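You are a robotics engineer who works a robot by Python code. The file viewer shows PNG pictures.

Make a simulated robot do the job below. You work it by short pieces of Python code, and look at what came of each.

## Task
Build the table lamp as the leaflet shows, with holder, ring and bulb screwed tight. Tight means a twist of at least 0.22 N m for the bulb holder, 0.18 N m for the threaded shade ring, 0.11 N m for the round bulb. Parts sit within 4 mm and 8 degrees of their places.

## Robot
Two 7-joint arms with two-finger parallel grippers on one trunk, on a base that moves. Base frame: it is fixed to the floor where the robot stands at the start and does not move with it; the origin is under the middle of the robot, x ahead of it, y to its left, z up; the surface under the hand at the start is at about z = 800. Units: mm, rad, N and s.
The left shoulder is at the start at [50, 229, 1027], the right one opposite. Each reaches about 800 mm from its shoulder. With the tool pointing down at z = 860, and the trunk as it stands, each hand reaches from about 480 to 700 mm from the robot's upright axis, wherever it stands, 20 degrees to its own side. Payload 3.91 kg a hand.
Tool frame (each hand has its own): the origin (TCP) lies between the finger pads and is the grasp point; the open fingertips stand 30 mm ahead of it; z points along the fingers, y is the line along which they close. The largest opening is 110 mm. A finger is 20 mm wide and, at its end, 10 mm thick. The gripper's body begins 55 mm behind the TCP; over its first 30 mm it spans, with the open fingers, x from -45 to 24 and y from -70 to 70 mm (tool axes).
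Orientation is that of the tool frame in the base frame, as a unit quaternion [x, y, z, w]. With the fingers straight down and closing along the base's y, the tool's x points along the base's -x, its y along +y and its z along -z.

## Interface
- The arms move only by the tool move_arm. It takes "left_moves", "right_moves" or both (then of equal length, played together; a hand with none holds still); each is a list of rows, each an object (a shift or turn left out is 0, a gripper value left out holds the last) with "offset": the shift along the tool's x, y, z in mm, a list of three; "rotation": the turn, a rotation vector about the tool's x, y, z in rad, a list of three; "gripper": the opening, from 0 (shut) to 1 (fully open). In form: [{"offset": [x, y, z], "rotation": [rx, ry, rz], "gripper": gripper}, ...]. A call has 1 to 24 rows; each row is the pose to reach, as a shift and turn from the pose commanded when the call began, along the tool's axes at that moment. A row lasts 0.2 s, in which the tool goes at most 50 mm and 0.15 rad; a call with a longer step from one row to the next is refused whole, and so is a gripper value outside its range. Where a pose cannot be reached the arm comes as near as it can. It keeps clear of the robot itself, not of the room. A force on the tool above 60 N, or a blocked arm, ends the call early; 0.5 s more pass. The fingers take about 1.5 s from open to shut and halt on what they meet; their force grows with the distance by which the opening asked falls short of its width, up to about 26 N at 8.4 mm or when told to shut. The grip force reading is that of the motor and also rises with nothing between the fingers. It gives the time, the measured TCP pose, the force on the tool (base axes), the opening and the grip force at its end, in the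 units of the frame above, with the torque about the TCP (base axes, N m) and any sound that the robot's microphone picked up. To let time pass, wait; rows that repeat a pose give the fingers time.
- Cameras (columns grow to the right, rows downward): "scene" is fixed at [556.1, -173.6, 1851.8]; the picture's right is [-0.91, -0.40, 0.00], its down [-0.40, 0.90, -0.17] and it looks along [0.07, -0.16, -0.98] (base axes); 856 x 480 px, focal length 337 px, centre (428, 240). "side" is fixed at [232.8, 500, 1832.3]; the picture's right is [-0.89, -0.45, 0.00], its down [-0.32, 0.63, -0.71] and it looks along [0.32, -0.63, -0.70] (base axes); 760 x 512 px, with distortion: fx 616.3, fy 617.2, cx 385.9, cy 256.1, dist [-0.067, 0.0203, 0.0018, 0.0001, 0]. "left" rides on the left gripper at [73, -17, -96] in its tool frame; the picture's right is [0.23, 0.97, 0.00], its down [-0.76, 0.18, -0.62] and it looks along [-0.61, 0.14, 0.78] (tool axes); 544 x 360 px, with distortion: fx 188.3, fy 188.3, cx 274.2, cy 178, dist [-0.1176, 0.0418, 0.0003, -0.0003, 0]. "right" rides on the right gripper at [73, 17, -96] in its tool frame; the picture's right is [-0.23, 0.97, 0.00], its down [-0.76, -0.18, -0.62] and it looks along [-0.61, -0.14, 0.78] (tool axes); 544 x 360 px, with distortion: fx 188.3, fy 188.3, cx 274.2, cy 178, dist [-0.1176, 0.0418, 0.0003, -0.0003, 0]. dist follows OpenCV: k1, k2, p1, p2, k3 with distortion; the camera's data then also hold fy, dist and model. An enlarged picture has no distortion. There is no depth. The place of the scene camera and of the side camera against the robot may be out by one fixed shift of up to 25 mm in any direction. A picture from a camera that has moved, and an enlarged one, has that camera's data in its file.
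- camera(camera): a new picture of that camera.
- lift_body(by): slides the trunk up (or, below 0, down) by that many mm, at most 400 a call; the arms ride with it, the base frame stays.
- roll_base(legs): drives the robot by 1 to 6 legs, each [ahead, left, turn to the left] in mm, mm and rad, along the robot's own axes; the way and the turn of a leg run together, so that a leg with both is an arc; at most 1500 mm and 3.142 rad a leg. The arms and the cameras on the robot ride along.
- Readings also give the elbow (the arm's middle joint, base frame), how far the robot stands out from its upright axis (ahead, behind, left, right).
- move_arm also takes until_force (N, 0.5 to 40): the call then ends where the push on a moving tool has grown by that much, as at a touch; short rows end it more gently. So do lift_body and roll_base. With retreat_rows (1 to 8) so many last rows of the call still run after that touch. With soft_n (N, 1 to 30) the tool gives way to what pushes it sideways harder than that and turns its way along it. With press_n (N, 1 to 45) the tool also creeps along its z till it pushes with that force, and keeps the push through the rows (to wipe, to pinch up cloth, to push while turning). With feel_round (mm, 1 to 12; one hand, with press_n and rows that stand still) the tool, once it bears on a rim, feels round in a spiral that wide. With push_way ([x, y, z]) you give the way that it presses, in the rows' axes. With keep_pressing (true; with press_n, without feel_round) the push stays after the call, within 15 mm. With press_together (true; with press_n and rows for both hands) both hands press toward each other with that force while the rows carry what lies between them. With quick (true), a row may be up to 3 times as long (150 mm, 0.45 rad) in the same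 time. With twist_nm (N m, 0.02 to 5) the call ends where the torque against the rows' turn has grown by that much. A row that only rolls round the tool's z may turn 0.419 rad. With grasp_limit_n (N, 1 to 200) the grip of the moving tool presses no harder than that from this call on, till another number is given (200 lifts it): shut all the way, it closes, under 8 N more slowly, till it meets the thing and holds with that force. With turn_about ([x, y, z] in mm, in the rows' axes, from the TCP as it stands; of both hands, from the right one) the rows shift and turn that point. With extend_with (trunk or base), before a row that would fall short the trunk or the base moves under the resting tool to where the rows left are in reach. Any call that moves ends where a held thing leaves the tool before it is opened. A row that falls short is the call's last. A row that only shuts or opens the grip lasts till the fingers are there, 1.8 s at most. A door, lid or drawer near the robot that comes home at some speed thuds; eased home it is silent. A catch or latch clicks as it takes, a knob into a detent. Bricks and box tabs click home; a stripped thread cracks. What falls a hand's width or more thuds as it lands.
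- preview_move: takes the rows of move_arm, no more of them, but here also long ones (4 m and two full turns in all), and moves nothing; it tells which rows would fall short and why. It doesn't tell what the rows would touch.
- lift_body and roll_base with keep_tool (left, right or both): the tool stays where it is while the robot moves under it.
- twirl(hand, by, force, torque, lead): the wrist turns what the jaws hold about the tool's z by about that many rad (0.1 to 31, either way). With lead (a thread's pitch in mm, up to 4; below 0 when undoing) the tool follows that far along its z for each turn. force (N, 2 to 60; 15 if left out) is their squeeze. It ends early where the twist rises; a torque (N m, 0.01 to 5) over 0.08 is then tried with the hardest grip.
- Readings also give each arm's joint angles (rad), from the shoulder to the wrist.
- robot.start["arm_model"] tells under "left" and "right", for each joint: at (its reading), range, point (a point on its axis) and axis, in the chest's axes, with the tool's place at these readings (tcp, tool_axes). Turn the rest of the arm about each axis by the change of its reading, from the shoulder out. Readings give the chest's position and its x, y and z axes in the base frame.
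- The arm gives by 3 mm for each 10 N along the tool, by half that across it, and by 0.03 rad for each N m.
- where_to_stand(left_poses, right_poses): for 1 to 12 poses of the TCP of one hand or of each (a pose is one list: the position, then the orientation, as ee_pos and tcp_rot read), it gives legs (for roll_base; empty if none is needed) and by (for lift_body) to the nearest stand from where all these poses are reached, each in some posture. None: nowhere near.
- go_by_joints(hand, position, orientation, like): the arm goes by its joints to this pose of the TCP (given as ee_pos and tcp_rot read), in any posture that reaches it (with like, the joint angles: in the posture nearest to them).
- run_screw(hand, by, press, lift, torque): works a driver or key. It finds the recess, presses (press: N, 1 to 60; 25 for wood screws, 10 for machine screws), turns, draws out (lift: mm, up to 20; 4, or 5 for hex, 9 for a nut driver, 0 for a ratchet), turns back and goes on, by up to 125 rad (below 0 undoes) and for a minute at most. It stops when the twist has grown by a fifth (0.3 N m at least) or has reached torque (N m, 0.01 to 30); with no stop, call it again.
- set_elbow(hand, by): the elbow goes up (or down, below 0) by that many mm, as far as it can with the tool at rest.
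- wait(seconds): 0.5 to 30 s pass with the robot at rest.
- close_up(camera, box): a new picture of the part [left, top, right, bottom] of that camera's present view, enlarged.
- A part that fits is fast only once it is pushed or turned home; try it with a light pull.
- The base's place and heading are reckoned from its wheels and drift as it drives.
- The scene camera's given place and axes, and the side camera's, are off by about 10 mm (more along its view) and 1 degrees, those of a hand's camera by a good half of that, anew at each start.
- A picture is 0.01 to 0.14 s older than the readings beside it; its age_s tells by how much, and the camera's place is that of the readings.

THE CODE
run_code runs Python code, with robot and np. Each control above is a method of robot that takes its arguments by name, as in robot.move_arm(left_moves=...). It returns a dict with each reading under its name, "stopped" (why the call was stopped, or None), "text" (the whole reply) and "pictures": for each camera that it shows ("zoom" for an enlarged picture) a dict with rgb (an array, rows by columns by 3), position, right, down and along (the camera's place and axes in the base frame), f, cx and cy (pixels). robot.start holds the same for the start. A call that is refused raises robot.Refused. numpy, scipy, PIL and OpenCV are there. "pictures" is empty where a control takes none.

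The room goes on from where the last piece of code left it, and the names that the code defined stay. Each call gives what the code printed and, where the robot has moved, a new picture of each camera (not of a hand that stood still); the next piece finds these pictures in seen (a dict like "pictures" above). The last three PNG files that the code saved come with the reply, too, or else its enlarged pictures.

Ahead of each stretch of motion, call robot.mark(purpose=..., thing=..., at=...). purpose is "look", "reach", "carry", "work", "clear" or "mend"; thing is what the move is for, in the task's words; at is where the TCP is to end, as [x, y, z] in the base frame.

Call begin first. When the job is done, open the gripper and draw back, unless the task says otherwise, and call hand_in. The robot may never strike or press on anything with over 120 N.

Request:
begin()

```text
The code runs in /workdir/runs/start0.
time_s: 0.0
left_ee_pos: [408.5, -79.5, 1106.9]
left_tcp_rot: [0.001, 1.0, 0.0, 0.001]
left_force: [-0.6, -0.1, -1.4]
left_wrist_torque: [-0.02, 0.0, 0.02]
left_finger_gap: 110.1
left_finger_force: 0.0
left_joint angles: [2.009, -0.106, -1.234, 1.079, -1.29, 2.011, -1.819]
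left_elbow: [323.9, 177.6, 1164.6]
right_ee_pos: [338.3, -445.4, 1069.7]
right_tcp_rot: [0.0, 1.0, 0.001, 0.0]
right_force: [0.5, 0.1, 0.9]
right_wrist_torque: [0.01, -0.01, -0.01]
right_finger_gap: 110.3
right_finger_force: 0.0
right_joint angles: [0.127, 2.122, 0.164, 1.716, 2.168, -1.758, 0.213]
right_elbow: [51.1, -491.4, 1193.7]
trunk travel left (down, up): [-247.0, 256.0]
robot x, y, heading: [0.9, 2.3, -0.002]
stands out: [454.0, 295.0, 295.0, 558.0]
chest position: [0.2, -0.0, 1027.4]
chest axes: [[1.0, 0.0, 0.0], [0.0, 1.0, 0.0], [0.0, 0.0, 1.0]]
at 0 s; pictures: scene, right, left, side
```

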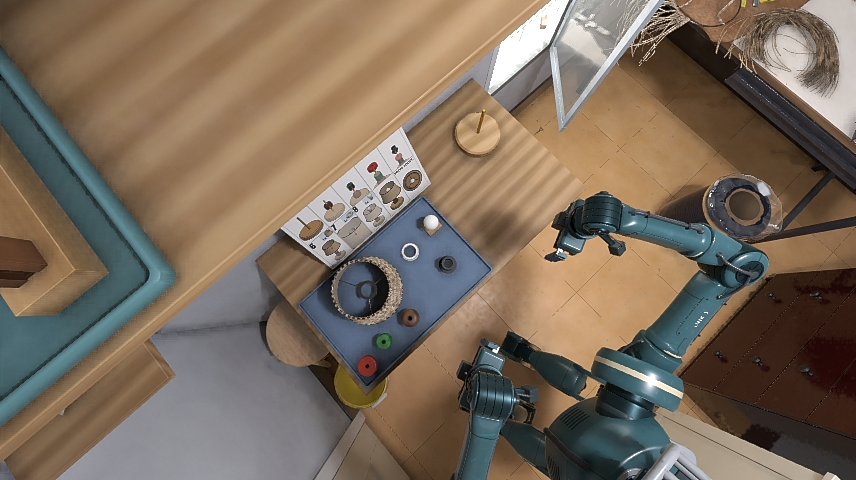

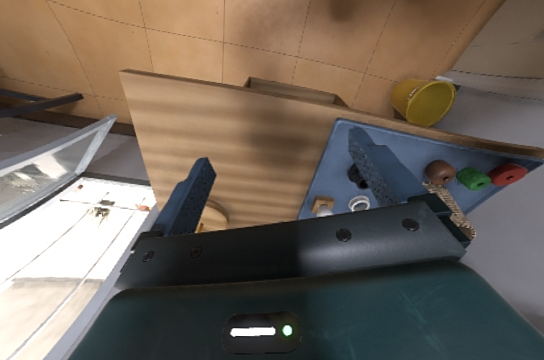

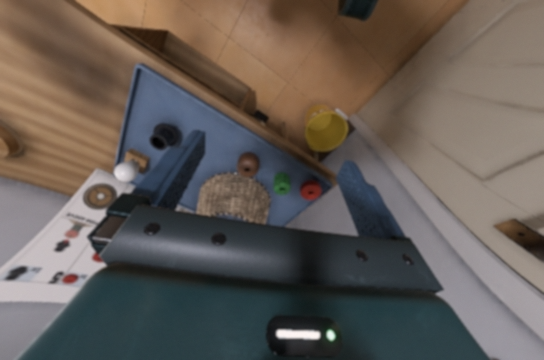

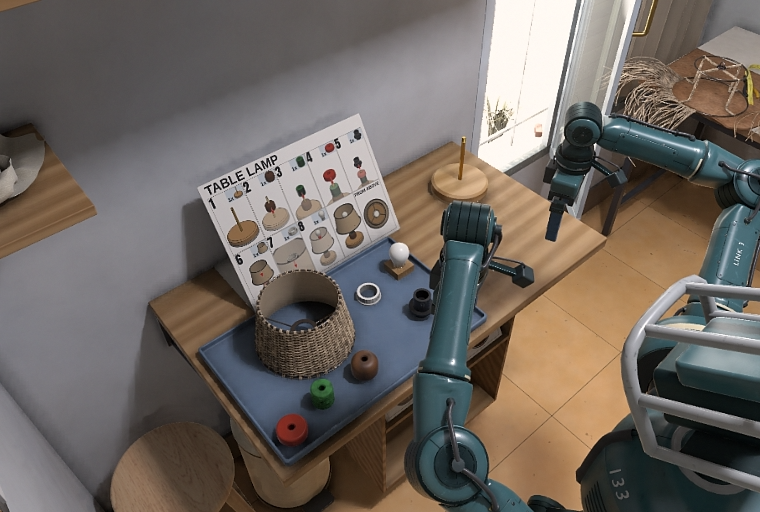

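```python
from PIL import Image
def sv(p,name):
    Image.fromarray(np.asarray(p['rgb']).astype(np.uint8)).save(name)
r=robot.close_up(camera='side',box=[190,105,410,305]); print(r['text']); 
z=r['pictures']['zoom']; print({k:(v if k!='rgb' else v.shape) for k,v in z.items()}); sv(z,'a.png')
r=robot.close_up(camera='scene',box=[270,120,440,275]); sv(r['pictures']['zoom'],'b.png')
print(robot.start.keys()); print(robot.start['arm_model'])
for c,p in robot.start['pictures'].items(): print(c,{k:(v if k!='rgb' else v.shape) for k,v in p.items()})
```

```text
2.53 times; it has an f, cx and cy of its own
{'position': array([ 232.8,  500. , 1832.3]), 'right': array([-0.8922, -0.4516,  0.    ]), 'down': array([-0.3173,  0.6268, -0.7116]), 'along': array([ 0.3214, -0.6349, -0.7026]), 'f': 1560.0, 'cx': 600.1, 'cy': 386.6, 'age_s': 0.076, 'rgb': (511, 760, 3)}
dict_keys(['stopped', 'text', 'time_s', 'left_ee_pos', 'left_tcp_rot', 'left_force', 'left_wrist_torque', 'left_finger_gap', 'left_finger_force', 'left_joint angles', 'left_elbow', 'right_ee_pos', 'right_tcp_rot', 'right_force', 'right_wrist_torque', 'right_finger_gap', 'right_finger_force', 'right_joint angles', 'right_elbow', 'trunk travel left (down, up)', 'robot x, y, heading', 'stands out', 'chest position', 'chest axes', 'pictures', 'arm_model'])
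{'left': {'at': [2.00975, -0.10559, -1.23482, 1.07949, -1.28893, 2.00992, -1.81811], 'range': [[-1.15192, 2.96706], [-0.40143, 2.56563], [-2.56563, 2.56563], [0.03491, 2.51327], [-2.86234, 2.86234], [-2.00713, 2.00713], [-3.00197, 3.00197]], 'point': [[50.0, 164.6, 0.0], [50.0, 229.0, 0.0], [133.7, 219.2, 39.3], [324.4, 177.5, 136.1], [363.8, 100.3, 182.0], [409.0, -78.7, 268.7], [409.0, -78.7, 213.7]], 'axis': [[0.0, -1.0, 0.0], [-0.4249, 0.0, 0.9052], [-0.9002, 0.1055, -0.4226], [0.3697, -0.3279, -0.8694], [-0.2217, 0.8775, -0.4252], [0.9695, 0.245, 0.0], [0.0, 0.0001, 1.0]], 'slides': [False, False, False, False, False, False, False], 'tcp': [409.0, -78.7, 78.7], 'tool_axes': [[-1.0, -0.0001, 0.0], [-0.0001, 1.0, -0.0001], [0.0, -0.0001, -1.0]]}, 'right': {'at': [0.12671, 2.12284, 0.16424, 1.71514, 2.16805, -1.75702, 0.21258], 'range': [[-1.15192, 2.96706], [-0.40143, 2.56563], [-2.56563, 2.56563], [0.03491, 2.51327], [-2.86234, 2.86234], [-2.00713, 2.00713], [-3.00197, 3.00197]], 'point': [[50.0, -164.6, 0.0], [50.0, -229.0, 0.0], [43.8, -308.2, 48.4], [48.7, -491.2, 166.5], [142.3, -487.9, 195.3], [338.3, -445.6, 233.1], [338.3, -445.6, 178.1]], 'axis': [[0.0, -1.0, 0.0], [-0.992, 0.0, -0.1264], [-0.0663, -0.8515, 0.5202], [-0.2684, 0.5173, 0.8126], [0.9606, 0.2074, 0.1852], [0.211, -0.9775, -0.0001], [0.0, 0.0001, -1.0]], 'slides': [False, False, False, False, False, False, False], 'tcp': [338.3, -445.6, 43.1], 'tool_axes': [[-1.0, 0.0, 0.0], [0.0, 1.0, 0.0001], [0.0, 0.0001, -1.0]]}}
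scene {'position': array([ 556.1, -173.6, 1851.8]), 'right': array([-0.9148, -0.4039,  0.    ]), 'down': array([-0.3978,  0.9009, -0.1738]), 'along': array([ 0.0702, -0.159 , -0.9848]), 'f': 337.4, 'cx': 428.0, 'cy': 240.0, 'age_s': 0.095, 'rgb': (480, 856, 3)}
right {'position': array([ 266.6, -429.3, 1164.4]), 'right': array([ 2.287e-01,  9.736e-01, -4.000e-04]), 'down': array([ 0.762 , -0.1787,  0.6225]), 'along': array([ 0.6059, -0.1426, -0.7827]), 'f': 188.3, 'cx': 274.2, 'cy': 178.0, 'fy': 188.3, 'dist': array([-0.1176,  0.0418,  0.0003, -0.0003,  0.    ]), 'model': 'radial', 'age_s': 0.073, 'rgb': (360, 544, 3)}
left {'position': array([ 336.4,  -96.9, 1200.3]), 'right': array([-2.281e-01,  9.736e-01, -5.000e-04]), 'down': array([0.7613, 0.1787, 0.6233]), 'along': array([ 0.6069,  0.1418, -0.782 ]), 'f': 188.3, 'cx': 274.2, 'cy': 178.0, 'fy': 188.3, 'dist': array([-0.1176,  0.0418,  0.0003, -0.0003,  0.    ]), 'model': 'radial', 'age_s': 0.096, 'rgb': (360, 544, 3)}
side {'position': array([ 232.8,  500. , 1832.3]), 'right': array([-0.8922, -0.4516,  0.    ]), 'down': array([-0.3173,  0.6268, -0.7116]), 'along': array([ 0.3214, -0.6349, -0.7026]), 'f': 616.3, 'cx': 385.9, 'cy': 256.1, 'fy': 617.2, 'dist': array([-0.067 ,  0.0203,  0.0018,  0.0001,  0.    ]), 'model': 'radial', 'age_s': 0.076, 'rgb': (512, 760, 3)}
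at 0 s; pictures: a.png, b.png
```

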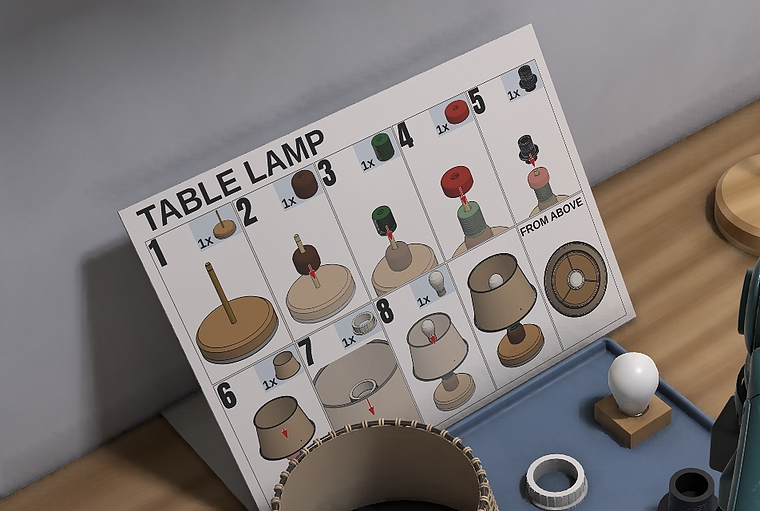

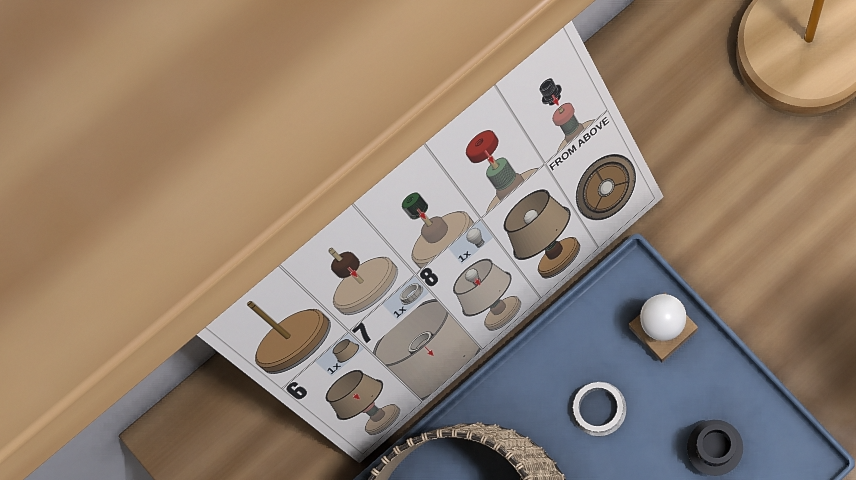

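```python
def zoom(cam,box,name=None):
    r=robot.close_up(camera=cam,box=box); z=r['pictures']['zoom']
    if name: sv(z,name)
    return z
zoom('side',[200,160,320,260],'a.png')
zoom('side',[290,120,400,210],'b.png')
zoom('side',[265,190,395,280],'c.png')
```

```text
at 0 s; pictures: a.png, b.png, c.png
```

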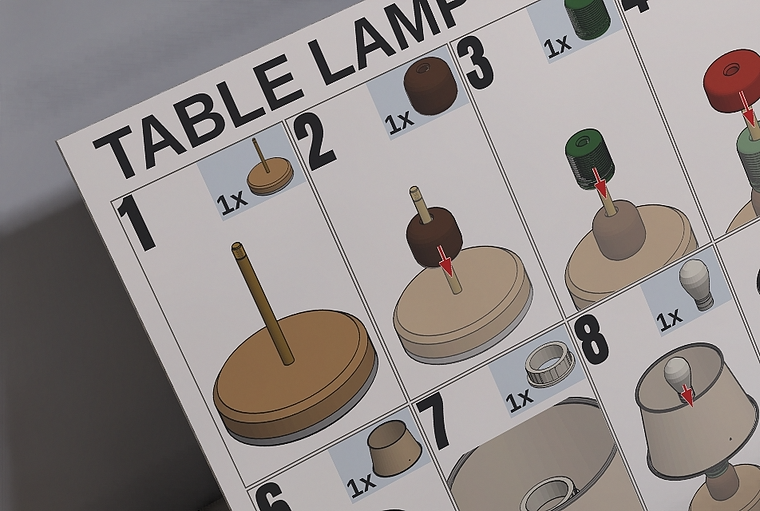

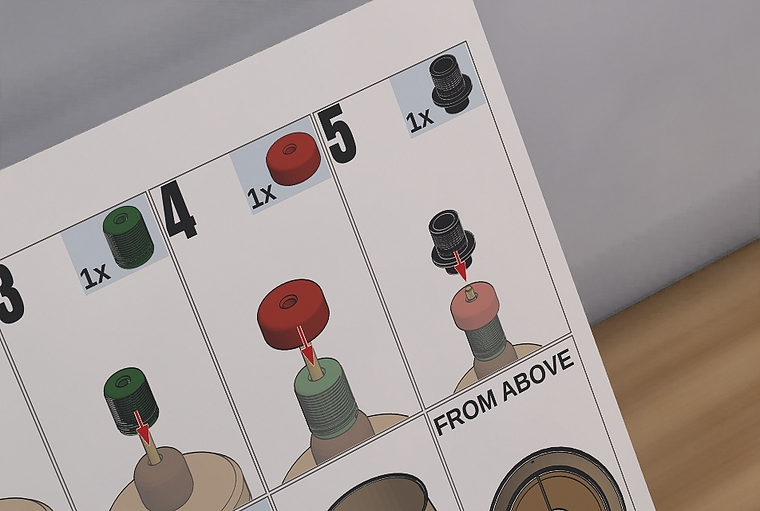

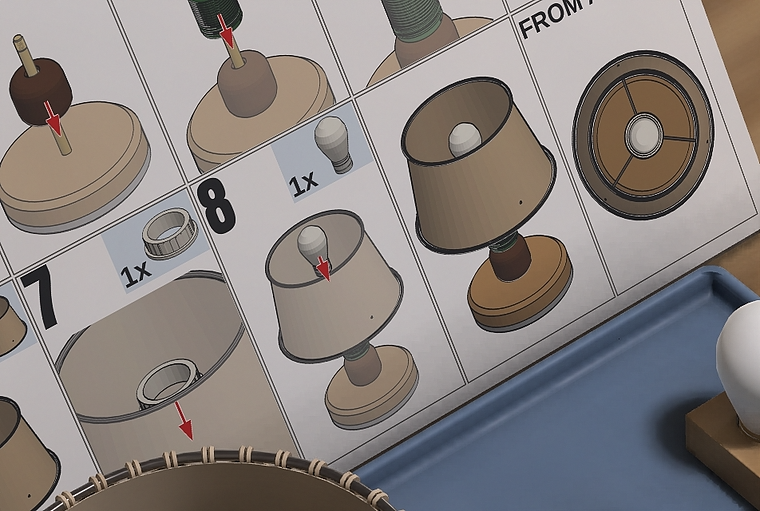

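```python
S1=zoom('side',[340,230,460,330],'a.png')
S2=zoom('side',[265,340,395,455],'b.png')
S3=zoom('side',[410,125,520,210],'c.png')
```

```text
at 0 s; pictures: a.png, b.png, c.png
```

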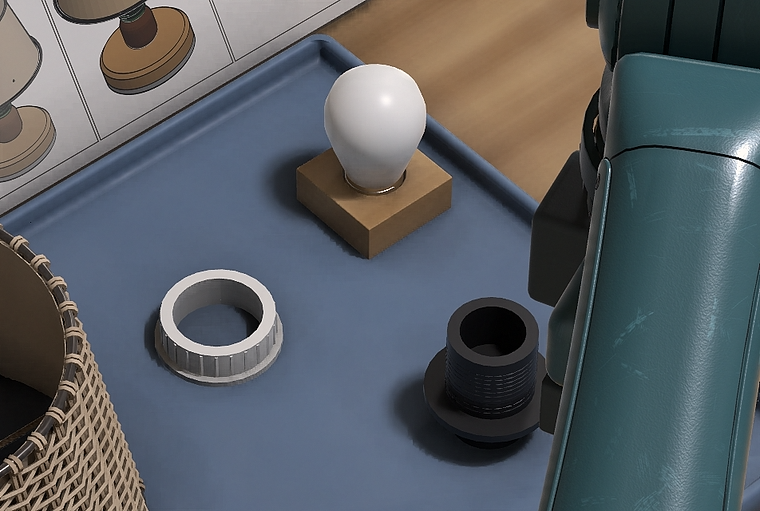

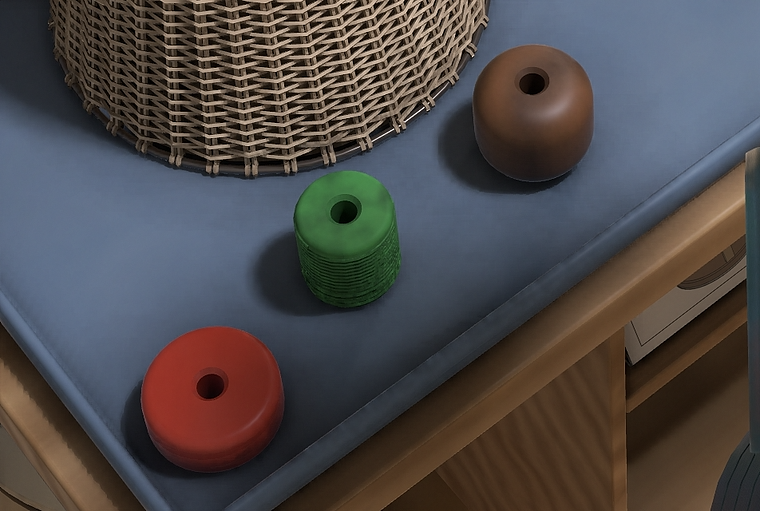

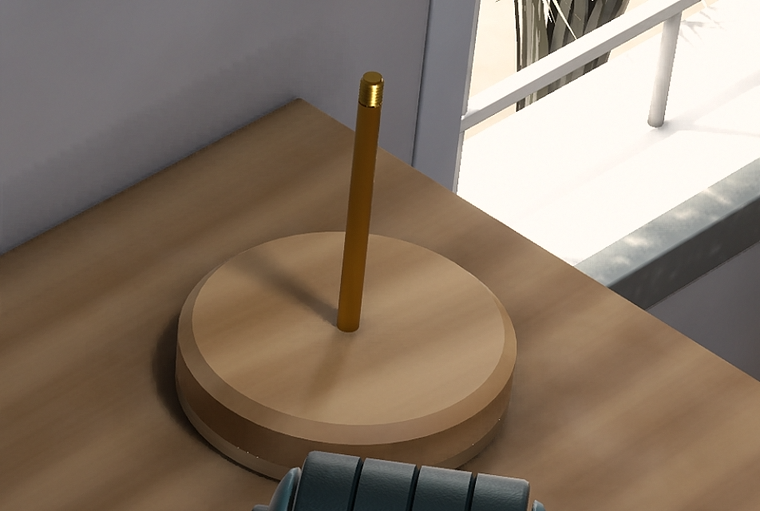

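```python
C1=zoom('scene',[385,205,475,285],'a.png')
C2=zoom('scene',[345,300,435,385],'b.png')
C3=zoom('scene',[435,95,525,165],'c.png')
```

```text
at 0 s; pictures: a.png, b.png, c.png
```

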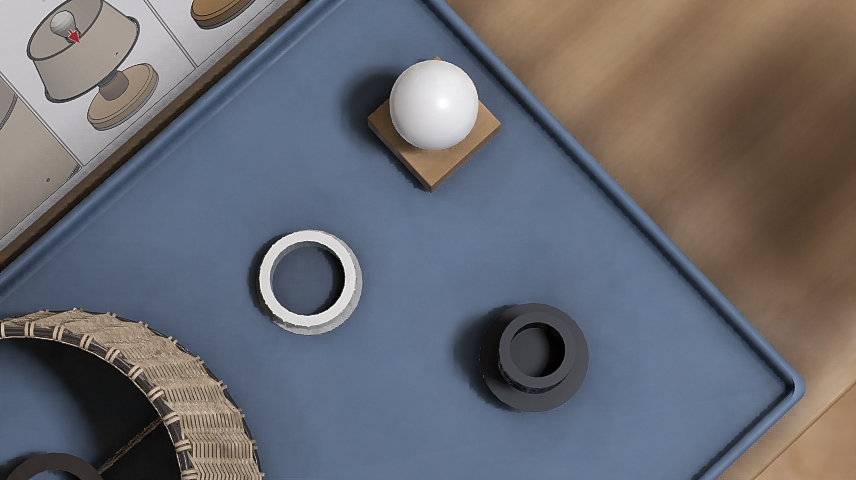

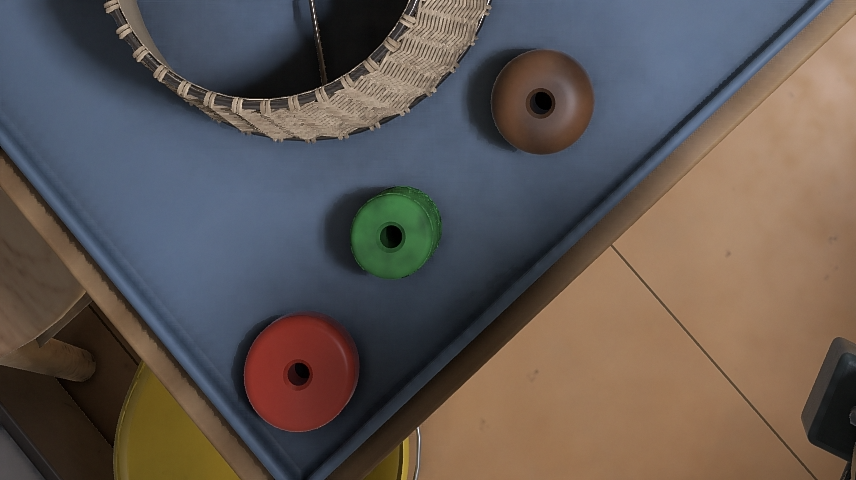

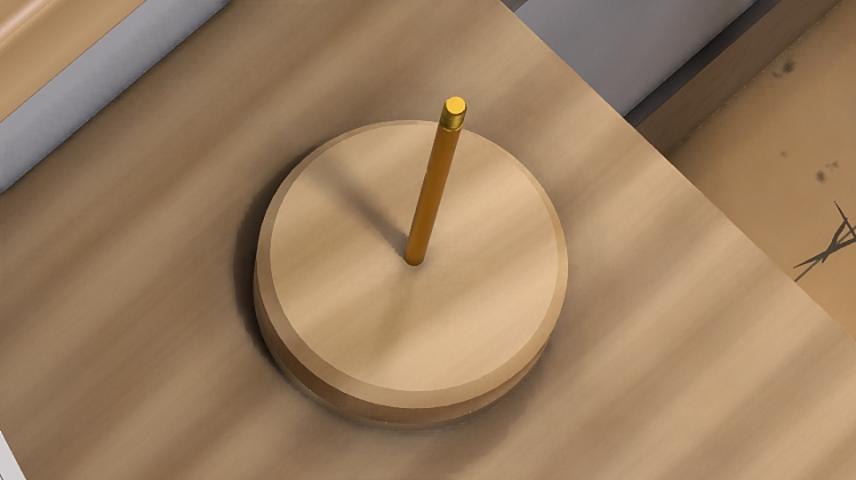

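```python
C4=zoom('scene',[320,248,415,333],'a.png')
S4=zoom('side',[240,260,370,385],'b.png')
```

```text
at 0 s; pictures: a.png, b.png
```

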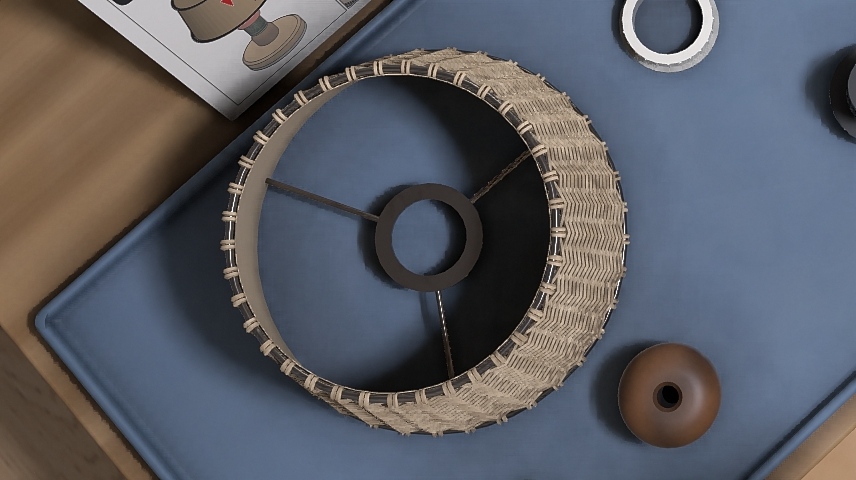

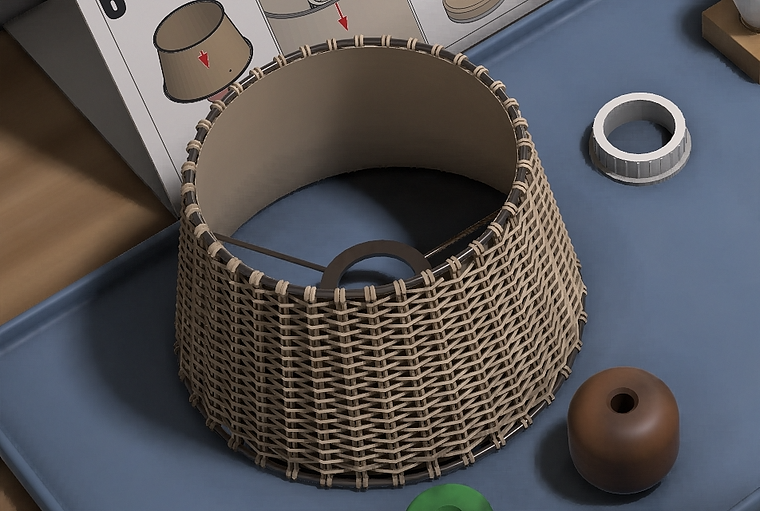

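```python
import cv2
from scipy.spatial.transform import Rotation as Rot
from scipy.optimize import least_squares
np.set_printoptions(precision=2,suppress=True,linewidth=150)
def ray(p,uv):
    u,v=uv
    if 'dist' in p and p.get('dist') is not None:
        K=np.array([[p['f'],0,p['cx']],[0,p.get('fy',p['f']),p['cy']],[0,0,1]])
        x,y=cv2.undistortPointsIter(np.array([[[u,v]]],float),K,np.array(p['dist'],float),None,None,(3,100,1e-9))[0,0]
    else:
        x=(u-p['cx'])/p['f']; y=(v-p['cy'])/p['f']
    d=np.array(p['right'])*x+np.array(p['down'])*y+np.array(p['along'])
    return np.array(p['position'],float),d/np.linalg.norm(d)
def proj(p,X):
    X=np.atleast_2d(np.array(X,float))-p['position']
    z=X@p['along']; x=X@p['right']/z; y=X@p['down']/z
    if p.get('dist') is not None:
        k1,k2,p1,p2,k3=p['dist']; r2=x*x+y*y; s=1+k1*r2+k2*r2*r2+k3*r2**3
        x,y=x*s+2*p1*x*y+p2*(r2+2*x*x), y*s+p1*(r2+2*y*y)+2*p2*x*y
    return np.squeeze(np.stack([p['cx']+p['f']*x,p['cy']+p.get('fy',p['f'])*y],-1))
def atz(p,uv,z):
    o,d=ray(p,uv); return o+d*(z-o[2])/d[2]
def tri(*obs):
    A=np.zeros((3,3));b=np.zeros(3);R=[]
    for p,uv in obs:
        o,d=ray(p,uv);M=np.eye(3)-np.outer(d,d);A+=M;b+=M@o;R.append((o,M))
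    X=np.linalg.solve(A,b)
    return X,np.array([np.linalg.norm(M@(X-o)) for o,M in R])
pairs={'rodtop':((C3,(456,104.5)),(S3,(372,77))),
'rodfoot':((C3,(414,257)),(S3,(348,326))),
'brown':((C2,(541,102)),(S2,(532.5,80.5))),
'green':((C2,(392,236)),(S2,(345,208))),
'red':((C2,(298,374)),(S2,(211,383))),
'ring':((C1,(307,278)),(S1,(218,312))),
'holder':((C1,(537,350)),(S1,(493,332))),
'blockcorner':((C1,(431,183)),(S1,(371,230))),
'traycorner':None,
'shadetop':((C4,(392,233)),(S4,(356,168))),
}
for k,v in pairs.items():
    if v: print(k,*tri(*v))
print([ (z['f'],z['cx'],z['cy']) for z in (C1,C2,C3,C4,S1,S2,S3,S4)])
```

```text
rodtop [ 626.39 -703.18  998.47] [4.84 4.84]
rodfoot [ 625.3  -703.66  873.01] [5.08 5.08]
brown [ 583.38 -104.93  869.9 ] [1.63 1.63]
green [624.46 -15.15 865.07] [1.43 1.43]
red [640.37  68.48 840.94] [0.74 0.74]
ring [ 666.9  -280.94  844.73] [3.27 3.27]
holder [ 546.49 -289.89  884.35] [2.24 2.24]
blockcorner [ 629.04 -349.96  848.39] [3.06 3.06]
shadetop [ 734.09 -124.66  935.77] [2.85 2.85]
[(2024.6, 416.0, 210.0), (1905.5, 642.6, -338.8), (2313.8, 71.4, 994.3), (1905.5, 769.6, -45.2), (3148.8, 307.7, 133.5), (2707.4, 627.6, -368.1), (3666.4, -93.5, 784.8), (2509.8, 711.0, -15.8)]
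at 0 s; pictures: none, as the robot has not moved
```

```python
P0=robot.start['pictures']
for h in('left','right'):
    p=np.array(robot.start[h+'_ee_pos'])
    for s in(-1,1):
        X=p+[0,s*60,-30]
        print(h,s,proj(P0['scene'],X),proj(P0['side'],X))
C5=zoom('scene',[525,205,605,275],'a.png')
S5=zoom('side',[510,165,600,250],'b.png')
C6=zoom('scene',[450,310,530,390],'c.png')
for uv in [(583,183),(472,80),(256,261),(366,396)]: print(atz(P0['scene'],uv,820))
```

```text
left -1 [482.74 341.18] [467.73 306.37]
left 1 [461.72 393.92] [438.13 361.06]
right -1 [562.3  211.33] [565.24 206.48]
right 1 [545.45 255.25] [548.57 243.16]
[ 250.64 -710.05  820.  ]
[ 715.66 -904.12  820.  ]
[1086.49  -66.88  820.  ]
[608.77 147.77 820.  ]
at 0 s; pictures: a.png, b.png, c.png
```

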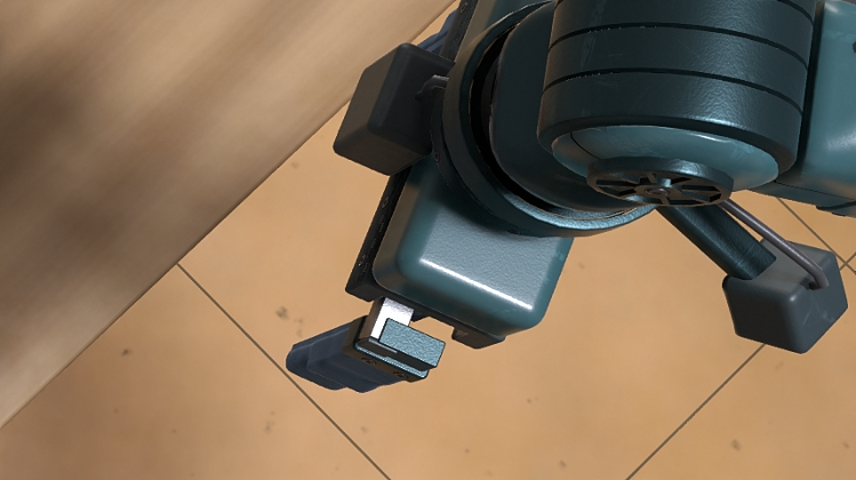

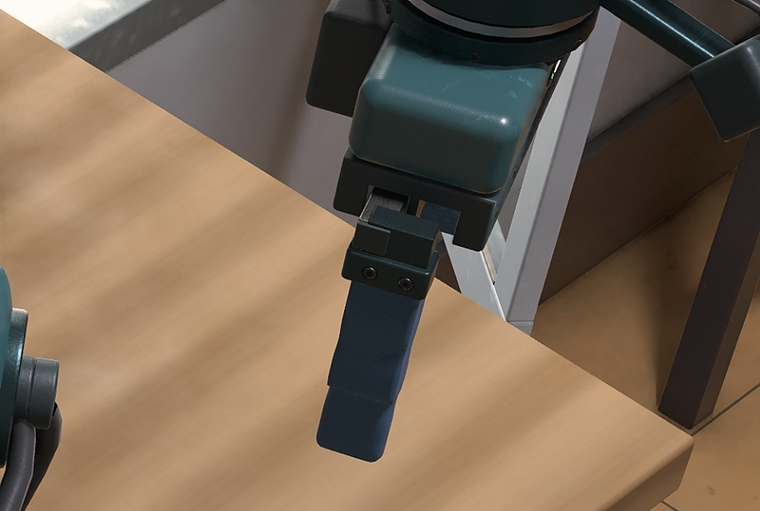

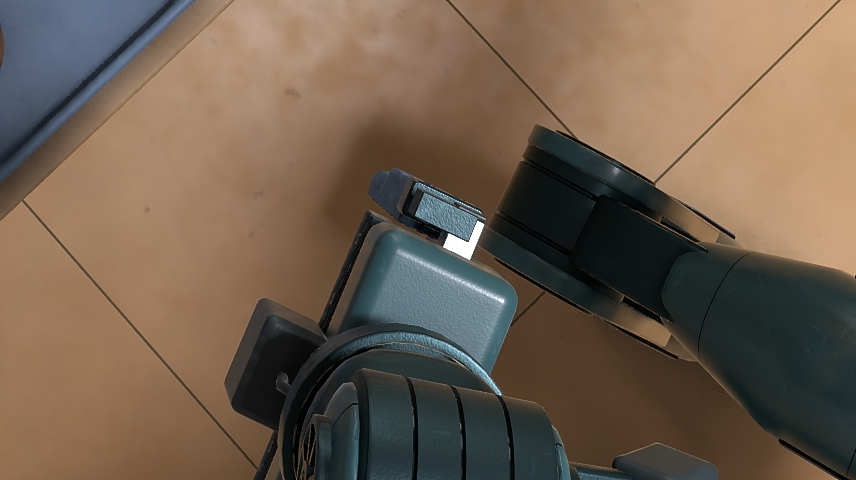

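```python
R1=zoom('right',[400,130,544,230],'a.png')
R2=zoom('right',[290,105,420,225],'b.png')
L1=zoom('left',[220,130,350,220],'c.png')
```

```text
at 0 s; pictures: a.png, b.png, c.png
```

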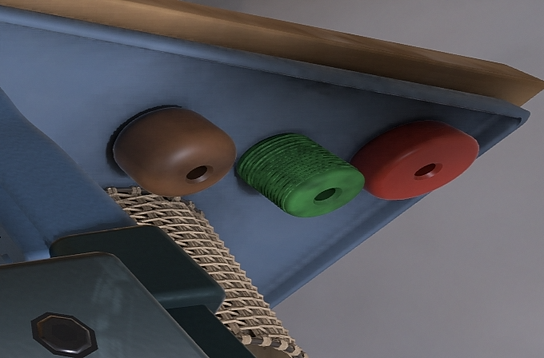

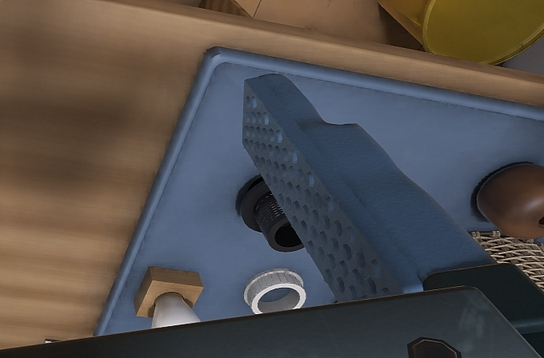

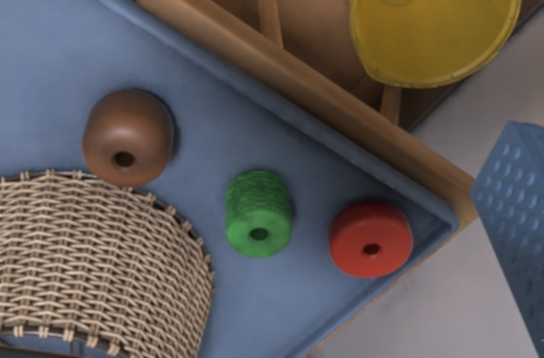

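```python
R3=zoom('right',[90,50,270,240],'a.png')
L2=zoom('left',[85,55,225,195],'b.png')
zoom('scene',[480,0,760,220],'c.png');
```

```text
at 0 s; pictures: a.png, b.png, c.png
```

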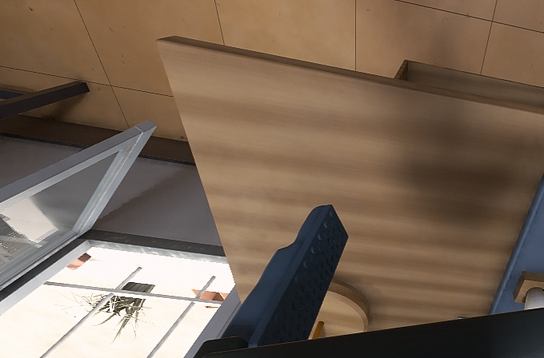

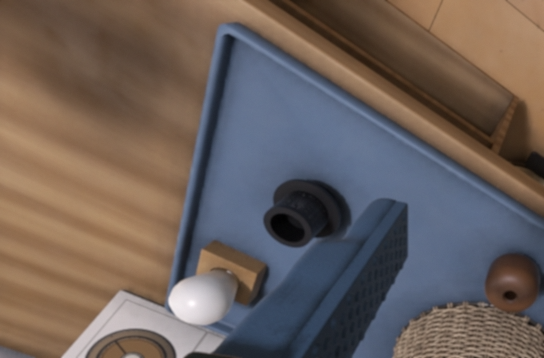

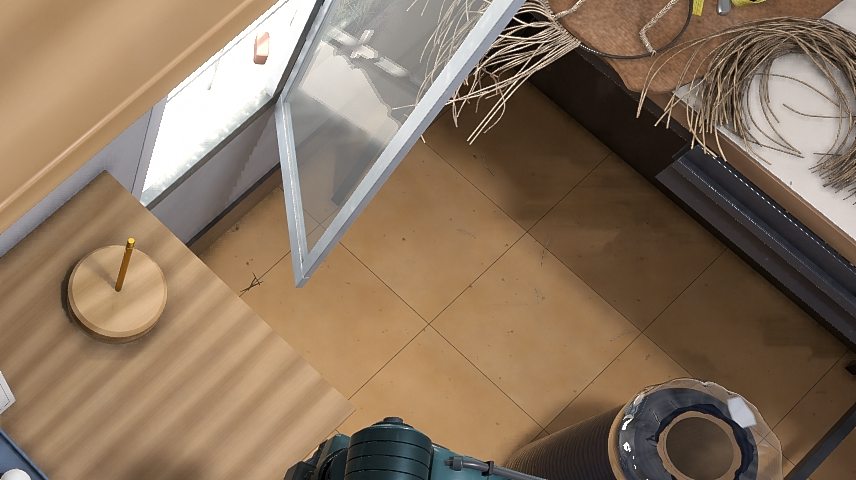

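```python
def crop(p,c,half=30,s=5,marks=()):
    im=np.asarray(p['rgb']).astype(np.uint8)
    cx,cy=int(round(c[0])),int(round(c[1]))
    M=np.array([[s,0,-(cx-half)*s],[0,s,-(cy-half)*s]],float)
    o=cv2.warpAffine(im,M,(2*half*s,2*half*s),flags=cv2.INTER_CUBIC)
    for t in range((cx-half)//10*10,cx+half+1,10):
        X=(t-cx+half)*s; cv2.line(o,(X,0),(X,6),(255,255,0),1); cv2.putText(o,str(t),(X-10,16),0,0.33,(255,255,0),1)
    for t in range((cy-half)//10*10,cy+half+1,10):
        Y=(t-cy+half)*s; cv2.line(o,(0,Y),(6,Y),(255,255,0),1); cv2.putText(o,str(t),(7,Y+4),0,0.33,(255,255,0),1)
    for m in [c]+list(marks):
        cv2.drawMarker(o,(int(round((m[0]-cx+half)*s)),int(round((m[1]-cy+half)*s))),(0,255,255),cv2.MARKER_CROSS,9,1)
    return o
def sheet(ims,n,name):
    while len(ims)%n: ims.append(np.zeros_like(ims[0]))
    Image.fromarray(np.vstack([np.hstack(ims[i:i+n]) for i in range(0,len(ims),n)])).save(name)
C7=zoom('scene',[530,100,620,200])
C8=zoom('scene',[440,60,510,120])
sheet([crop(R1,(197,174)),crop(R1,(326,195)),crop(R1,(428,171)),crop(L2,(287,226)),
crop(L1,(125,160)),crop(L1,(259,235)),crop(L1,(372,250)),crop(R3,(157,40)),
crop(S5,(695,437)),crop(S5,(347,453)),crop(C5,(300,370)),crop(C6,(380,190))],4,'a.png')
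sv(C7,'b.png')
```

```text
at 0 s; pictures: a.png, b.png
```

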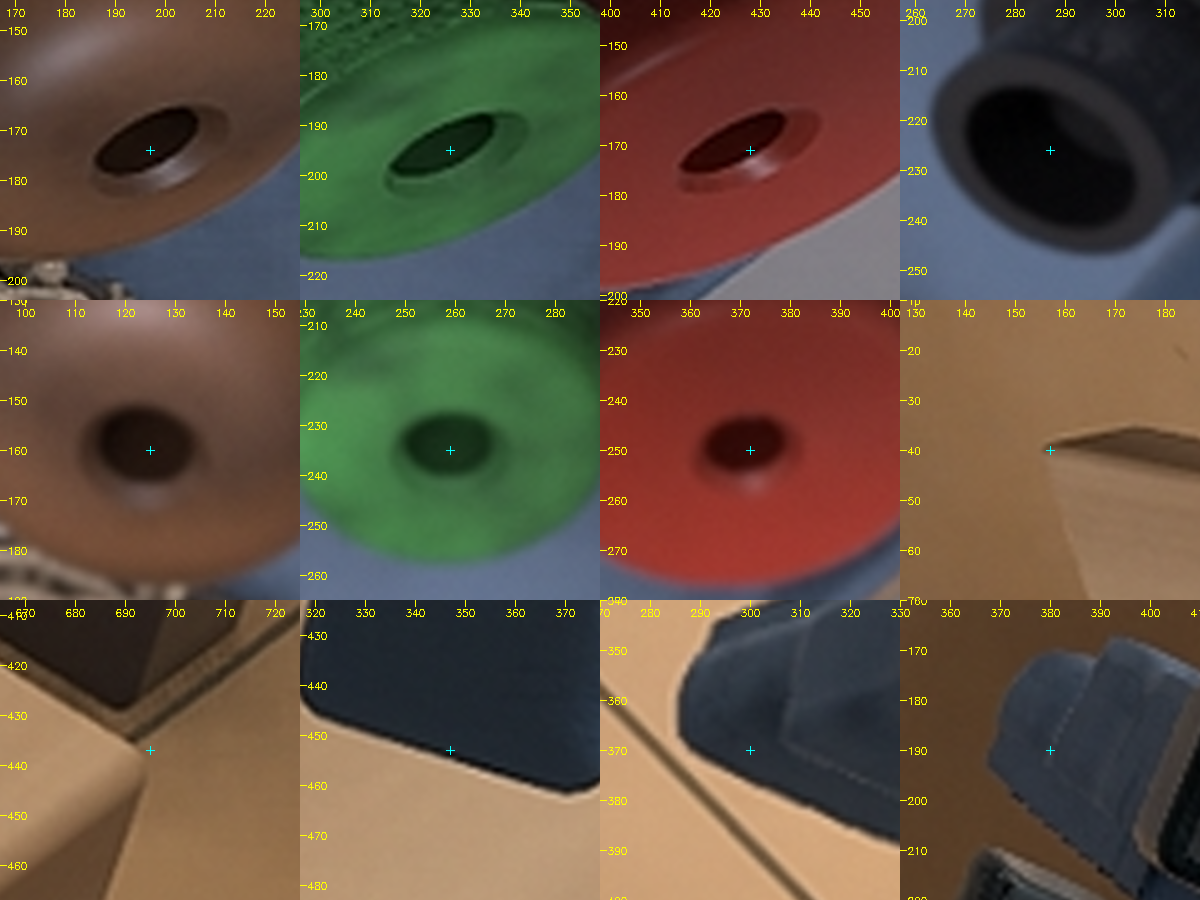

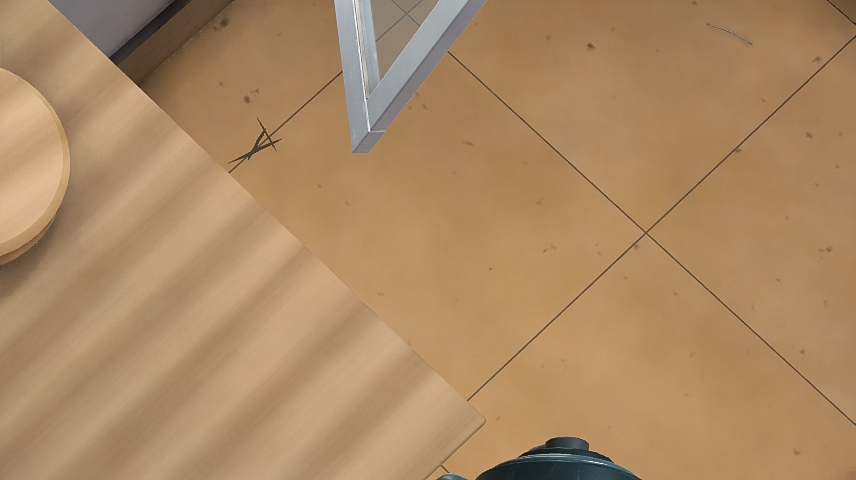

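```python
def cam_apply(p,c):
    # c: 3 shift (camera axes, mm) + 3 rotvec (camera axes)
    B=np.stack([p['right'],p['down'],p['along']],1).astype(float)
    U,_,Vt=np.linalg.svd(B);B=U@Vt
    q=dict(p); q['position']=np.array(p['position'])+B@c[:3]
    B2=B@Rot.from_rotvec(c[3:6]).as_matrix()
    q['right'],q['down'],q['along']=B2[:,0],B2[:,1],B2[:,2]
    return q
def toolpt(r,h,v): return np.array(r[h+'_ee_pos'])+Rot.from_quat(r[h+'_tcp_rot']).apply(v)
st=robot.start
OBS={
'brown':[('scene',C2,(541,102)),('side',S2,(532.5,80.5)),('right',R1,(199.3,174)),('left',L1,(123.7,161))],
'green':[('scene',C2,(392,236)),('side',S2,(345,208)),('right',R1,(327.5,195.7)),('left',L1,(259.3,236.5))],
'red':[('scene',C2,(298,374)),('side',S2,(211,383)),('right',R1,(427.7,171.3)),('left',L1,(371.5,251))],
'holder':[('scene',C1,(537,350)),('side',S1,(493,332)),('left',L2,(287.3,227))],
'ring':[('scene',C1,(307,278)),('side',S1,(218,312))],
'block':[('scene',C1,(431,183)),('side',S1,(371,230))],
'rodtop':[('scene',C3,(456,104.5)),('side',S3,(372,77))],
'rodfoot':[('scene',C3,(414,257)),('side',S3,(348,326))],
'tcorner':[('scene',C7,(487,420)),('side',S5,(696,438)),('right',R3,(155.5,39.5))],
}
KNOWN=[('side',S5,(347,455),toolpt(st,'right',[0,63,30]),3),
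('scene',C5,(300,370),toolpt(st,'right',[0,63,30]),4),
('scene',C6,(380,188),toolpt(st,'left',[0,-60,30]),4)]
names=['scene','side','left','right']
def BA(OBS,KNOWN,extra=None,verbose=True):
    keys=list(OBS)
    X0=np.array([tri(*[(p,uv) for _,p,uv in OBS[k]])[0] for k in keys])
    def unpack(x):
        return {n:x[6*i:6*i+6] for i,n in enumerate(names)},x[24:27],dict(zip(keys,x[27:].reshape(-1,3)))
    def res(x):
        c,sh,X=unpack(x);r=[]
        for k in keys:
            for n,p,uv in OBS[k]: r+=list((proj(cam_apply(p,c[n]),X[k])-uv)/0.8)
        for n,p,uv,Xk,s in KNOWN: r+=list((proj(cam_apply(p,c[n]),Xk)-uv)/s)
        for n in names:
            if n in('scene','side'):
                d=cam_apply(P0[n],c[n])['position']-P0[n]['position']-sh
                r+=list(d/8)+list(c[n][3:]/0.012)
            else: r+=list(c[n][:3]/3.5)+list(c[n][3:]/0.007)
        r+=list(sh/13)
        r+=list((X['rodtop']-X['rodfoot'])[:2]/0.3)
        if extra: r+=extra(c,X)
        return np.array(r)
    s=least_squares(res,np.r_[np.zeros(27),X0.ravel()],x_scale='jac')
    c,sh,X=unpack(s.x); sd=np.sqrt(np.diag(np.linalg.inv(s.jac.T@s.jac))); _,_,SX=unpack(sd)
    if verbose:
        print('cost',2*s.cost,'shift',sh)
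        for n in names: print(n,c[n][:3],np.degrees(c[n][3:]))
        for k in keys: print(k,X[k],SX[k],[np.round(proj(cam_apply(p,c[n]),X[k])-uv,1).tolist() for n,p,uv in OBS[k]])
        for n,p,uv,Xk,_ in KNOWN: print(n,proj(cam_apply(p,c[n]),Xk)-uv)
    return c,X
CAL,PT=BA(OBS,KNOWN)
ims=[]
for h,p,sg in(('right',R3,-1),('right',R2,1),('left',L2,-1),('left',L1,1)):
    m=[proj(p,toolpt(st,h,[x,sg*55.1,30])) for x in(-10,10)]
    ims.append(crop(p,np.mean(m,0),60,4,m+[proj(p,toolpt(st,h,[x,sg*55.1,z])) for x in(-10,10) for z in(20,10,0)]))
sheet(ims,2,'a.png')
```

```text
cost 29.980226026406953 shift [-3.22 -0.73 -1.07]
scene [ 5.22  3.49 -4.07] [ 0.33 -0.74 -0.83]
side [2.62 2.48 5.95] [-0.12 -0.16  0.33]
left [-3.06 -2.47 -5.53] [ 0.13 -0.08  0.09]
right [-0.21  1.37 -7.1 ] [ 0.02  0.33 -0.64]
brown [ 586.38 -103.69  863.31] [1.93 1.74 2.79] [[-0.5, 0.2], [0.3, -0.0], [-0.0, 0.1], [-0.2, -0.1]]
green [626.5  -12.8  861.48] [2.27 2.17 2.95] [[-0.6, -0.1], [0.3, 0.1], [0.3, 0.1], [-0.3, -0.4]]
red [641.44  71.18 839.67] [2.52 2.64 3.22] [[0.4, -0.3], [-0.1, -0.0], [-0.1, -0.2], [0.6, 0.5]]
holder [ 551.36 -292.36  871.52] [1.6  1.45 2.86] [[-0.2, 0.0], [0.2, 0.1], [-0.1, 0.1]]
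ring [ 672.82 -281.64  834.27] [2.38 1.76 3.39] [[0.1, -0.0], [-0.1, -0.0]]
block [ 635.67 -352.87  834.85] [2.17 1.88 3.49] [[0.7, -0.0], [-0.6, -0.0]]
rodtop [ 637.56 -722.57  973.24] [2.71 4.49 4.27] [[-0.4, 0.3], [0.5, -0.2]]
rodfoot [ 637.52 -722.53  845.22] [2.75 4.51 5.26] [[-0.0, -0.3], [-0.1, 0.2]]
tcorner [ 244.51 -711.24  810.08] [1.84 4.15 4.43] [[-0.0, 0.1], [-0.0, 0.1], [-0.2, 0.1]]
side [-3.64 -1.42]
scene [ 4.45 -2.51]
scene [7.38 5.15]
at 0 s; pictures: a.png
```

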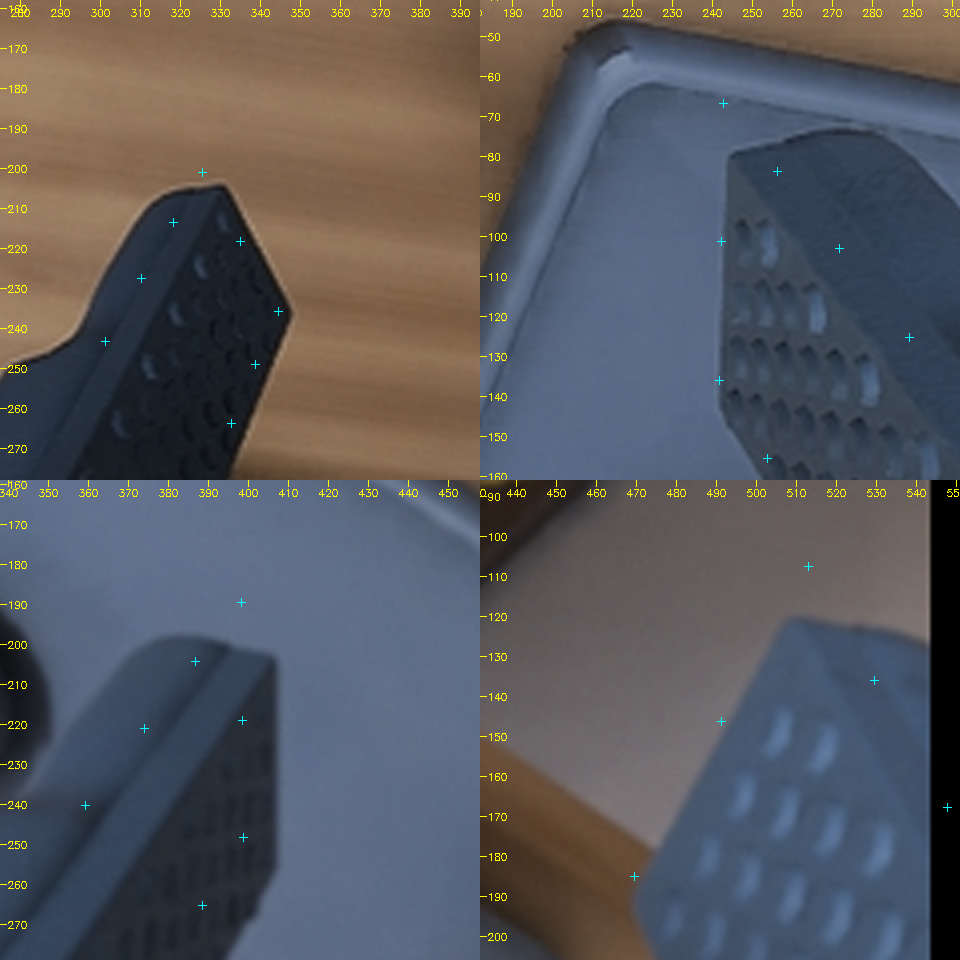

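```python
for h,p,sg,a,b in(('right',R3,-1,(331.5,204.5),(348.5,237)),('right',R2,1,(244,79.5),(241.7,143)),('left',L2,-1,(407,203.5),(407,257)),('left',L1,1,(508.5,120),(469,190))):
    KNOWN+= [(h,p,a,toolpt(st,h,[10,sg*55,30]),1.5),(h,p,b,toolpt(st,h,[-10,sg*55,30]),1.5)]
CAL,PT=BA(OBS,KNOWN)
def cc(n,p): return cam_apply(p,CAL[n])
def circ(c,r,n=90,R=None):
    t=np.linspace(0,2*np.pi,n); v=np.stack([r*np.cos(t),r*np.sin(t),0*t],1)
    if R is not None: v=R.apply(v)
    return np.array(c)+v
def over(p,curves,name=None,s=2,box=None):
    im=cv2.resize(np.asarray(p['rgb']).astype(np.uint8),None,fx=s,fy=s,interpolation=cv2.INTER_CUBIC)
    for cv in curves:
        for u in np.atleast_2d(proj(p,cv)):
            u=(u+.5)*s-.5
            if abs(u).max()<1e4: cv2.circle(im,(int(round(u[0])),int(round(u[1]))),1,(0,255,255),-1)
    if box: im=im[box[1]*s:box[3]*s,box[0]*s:box[2]*s]
    if name: Image.fromarray(im).save(name)
    return im
def rad(n,p,c,uvs): return np.array([np.linalg.norm((atz(cc(n,p),uv,c[2])-c)[:2]) for uv in uvs])
def zfor(n,p,c,r,uv):
    # height at which the pixel's ray is r from the upright axis through c (both roots)
    o,d=ray(cc(n,p),uv); e=o[:2]-np.array(c)[:2]
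    t=np.roots([d[:2]@d[:2],2*e@d[:2],e@e-r*r]); return o[2]+t*d[2]
def side_r(n,p,c,uv):
    o,d=ray(cc(n,p),uv); e=o[:2]-np.array(c)[:2]; return abs(e[0]*d[1]-e[1]*d[0])/np.linalg.norm(d[:2])
print('brown r',side_r('side',S2,PT['brown'],(472,115)),side_r('side',S2,PT['brown'],(594,115)),'hole',rad('scene',C2,PT['brown'],[(526,102),(556,102),(533,102),(552,102)]))
print('green r',side_r('side',S2,PT['green'],(293,215)),side_r('side',S2,PT['green'],(397,210)))
print('red r',side_r('side',S2,PT['red'],(141,400)),side_r('side',S2,PT['red'],(284,390)))
print('ring',rad('scene',C1,PT['ring'],[(258,278),(356,278),(270,278),(345,278)]),side_r('side',S1,PT['ring'],(154,340)),side_r('side',S1,PT['ring'],(284,335)))
print('holder',rad('scene',C1,PT['holder'],[(499,350),(575,350),(509,350),(565,350)]),side_r('side',S1,PT['holder'],(423,385)))
print('rod',side_r('side',S3,PT['rodtop'],(349,200)),side_r('side',S3,PT['rodtop'],(372,200)),'base',side_r('side',S3,PT['rodtop'],(177,335)),side_r('side',S3,PT['rodtop'],(517,345)),side_r('side',S3,PT['rodtop'],(192,322)),side_r('side',S3,PT['rodtop'],(505,333)))
```

```text
cost 53.74444513434757 shift [-3.34 -2.73  3.69]
scene [ 6.37  0.15 -6.19] [ 0.16 -0.91 -0.84]
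side [ 3.73 -4.58  0.78] [-0.52 -0.29  0.39]
left [-0.57 -1.3  -4.58] [ 0.28 -0.21  0.36]
right [-3.25 -1.12 -4.26] [-0.01  0.61 -0.45]
brown [ 588.15 -102.41  859.97] [1.47 1.1  1.87] [[-0.6, 0.2], [0.2, 0.3], [0.3, 0.2], [-0.8, -0.4]]
green [628.5  -10.95 858.68] [1.76 1.43 2.09] [[-0.6, -0.2], [0.3, 0.2], [0.4, 0.2], [-0.5, -0.5]]
red [643.55  73.66 837.13] [1.97 1.8  2.36] [[0.2, -0.4], [0.0, -0.1], [-0.3, -0.2], [1.0, 0.4]]
holder [ 552.92 -292.47  867.21] [1.27 1.06 2.16] [[0.0, -0.1], [0.1, 0.1], [0.1, 0.3]]
ring [ 675.31 -281.41  829.52] [1.87 1.21 2.62] [[0.2, -0.0], [-0.2, -0.0]]
block [ 637.95 -353.2   829.63] [1.7  1.36 2.75] [[0.8, -0.0], [-0.7, -0.0]]
rodtop [ 640.22 -726.69  966.37] [2.05 3.65 3.65] [[-0.8, 0.4], [0.6, -0.3]]
rodfoot [ 640.26 -726.62  836.62] [2.09 3.66 4.48] [[0.0, -0.4], [0.2, 0.2]]
tcorner [ 244.2  -714.31  802.41] [1.36 3.3  3.79] [[-0.0, 0.2], [-0.3, 0.1], [-0.7, 0.1]]
side [-2.76 -5.01]
scene [ 6.78 -0.2 ]
scene [9.24 6.11]
right [ 1.12 -1.03]
right [1.71 0.31]
right [-0.95 -1.31]
right [-0.77  1.48]
left [ 0.69 -1.71]
left [0.77 0.78]
left [ 0.57 -1.92]
left [-1.22  3.11]
brown r 27.562773483942536 26.295194593580604 hole [7.39 7.96 3.81 5.91]
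green r 21.86435262064196 21.338366058601117
red r 28.54227086129555 28.239824693395395
ring [25.29 25.06 19.12 19.41] 27.903405172999392 28.014100646141372
holder [18.65 18.61 13.75 13.71] 27.97730642928218
rod 4.879819481446123 4.79176432352071 base 74.55538378892089 73.49163115463854 68.30145367270285 67.679465322342
at 0 s; pictures: none, as the robot has not moved
```

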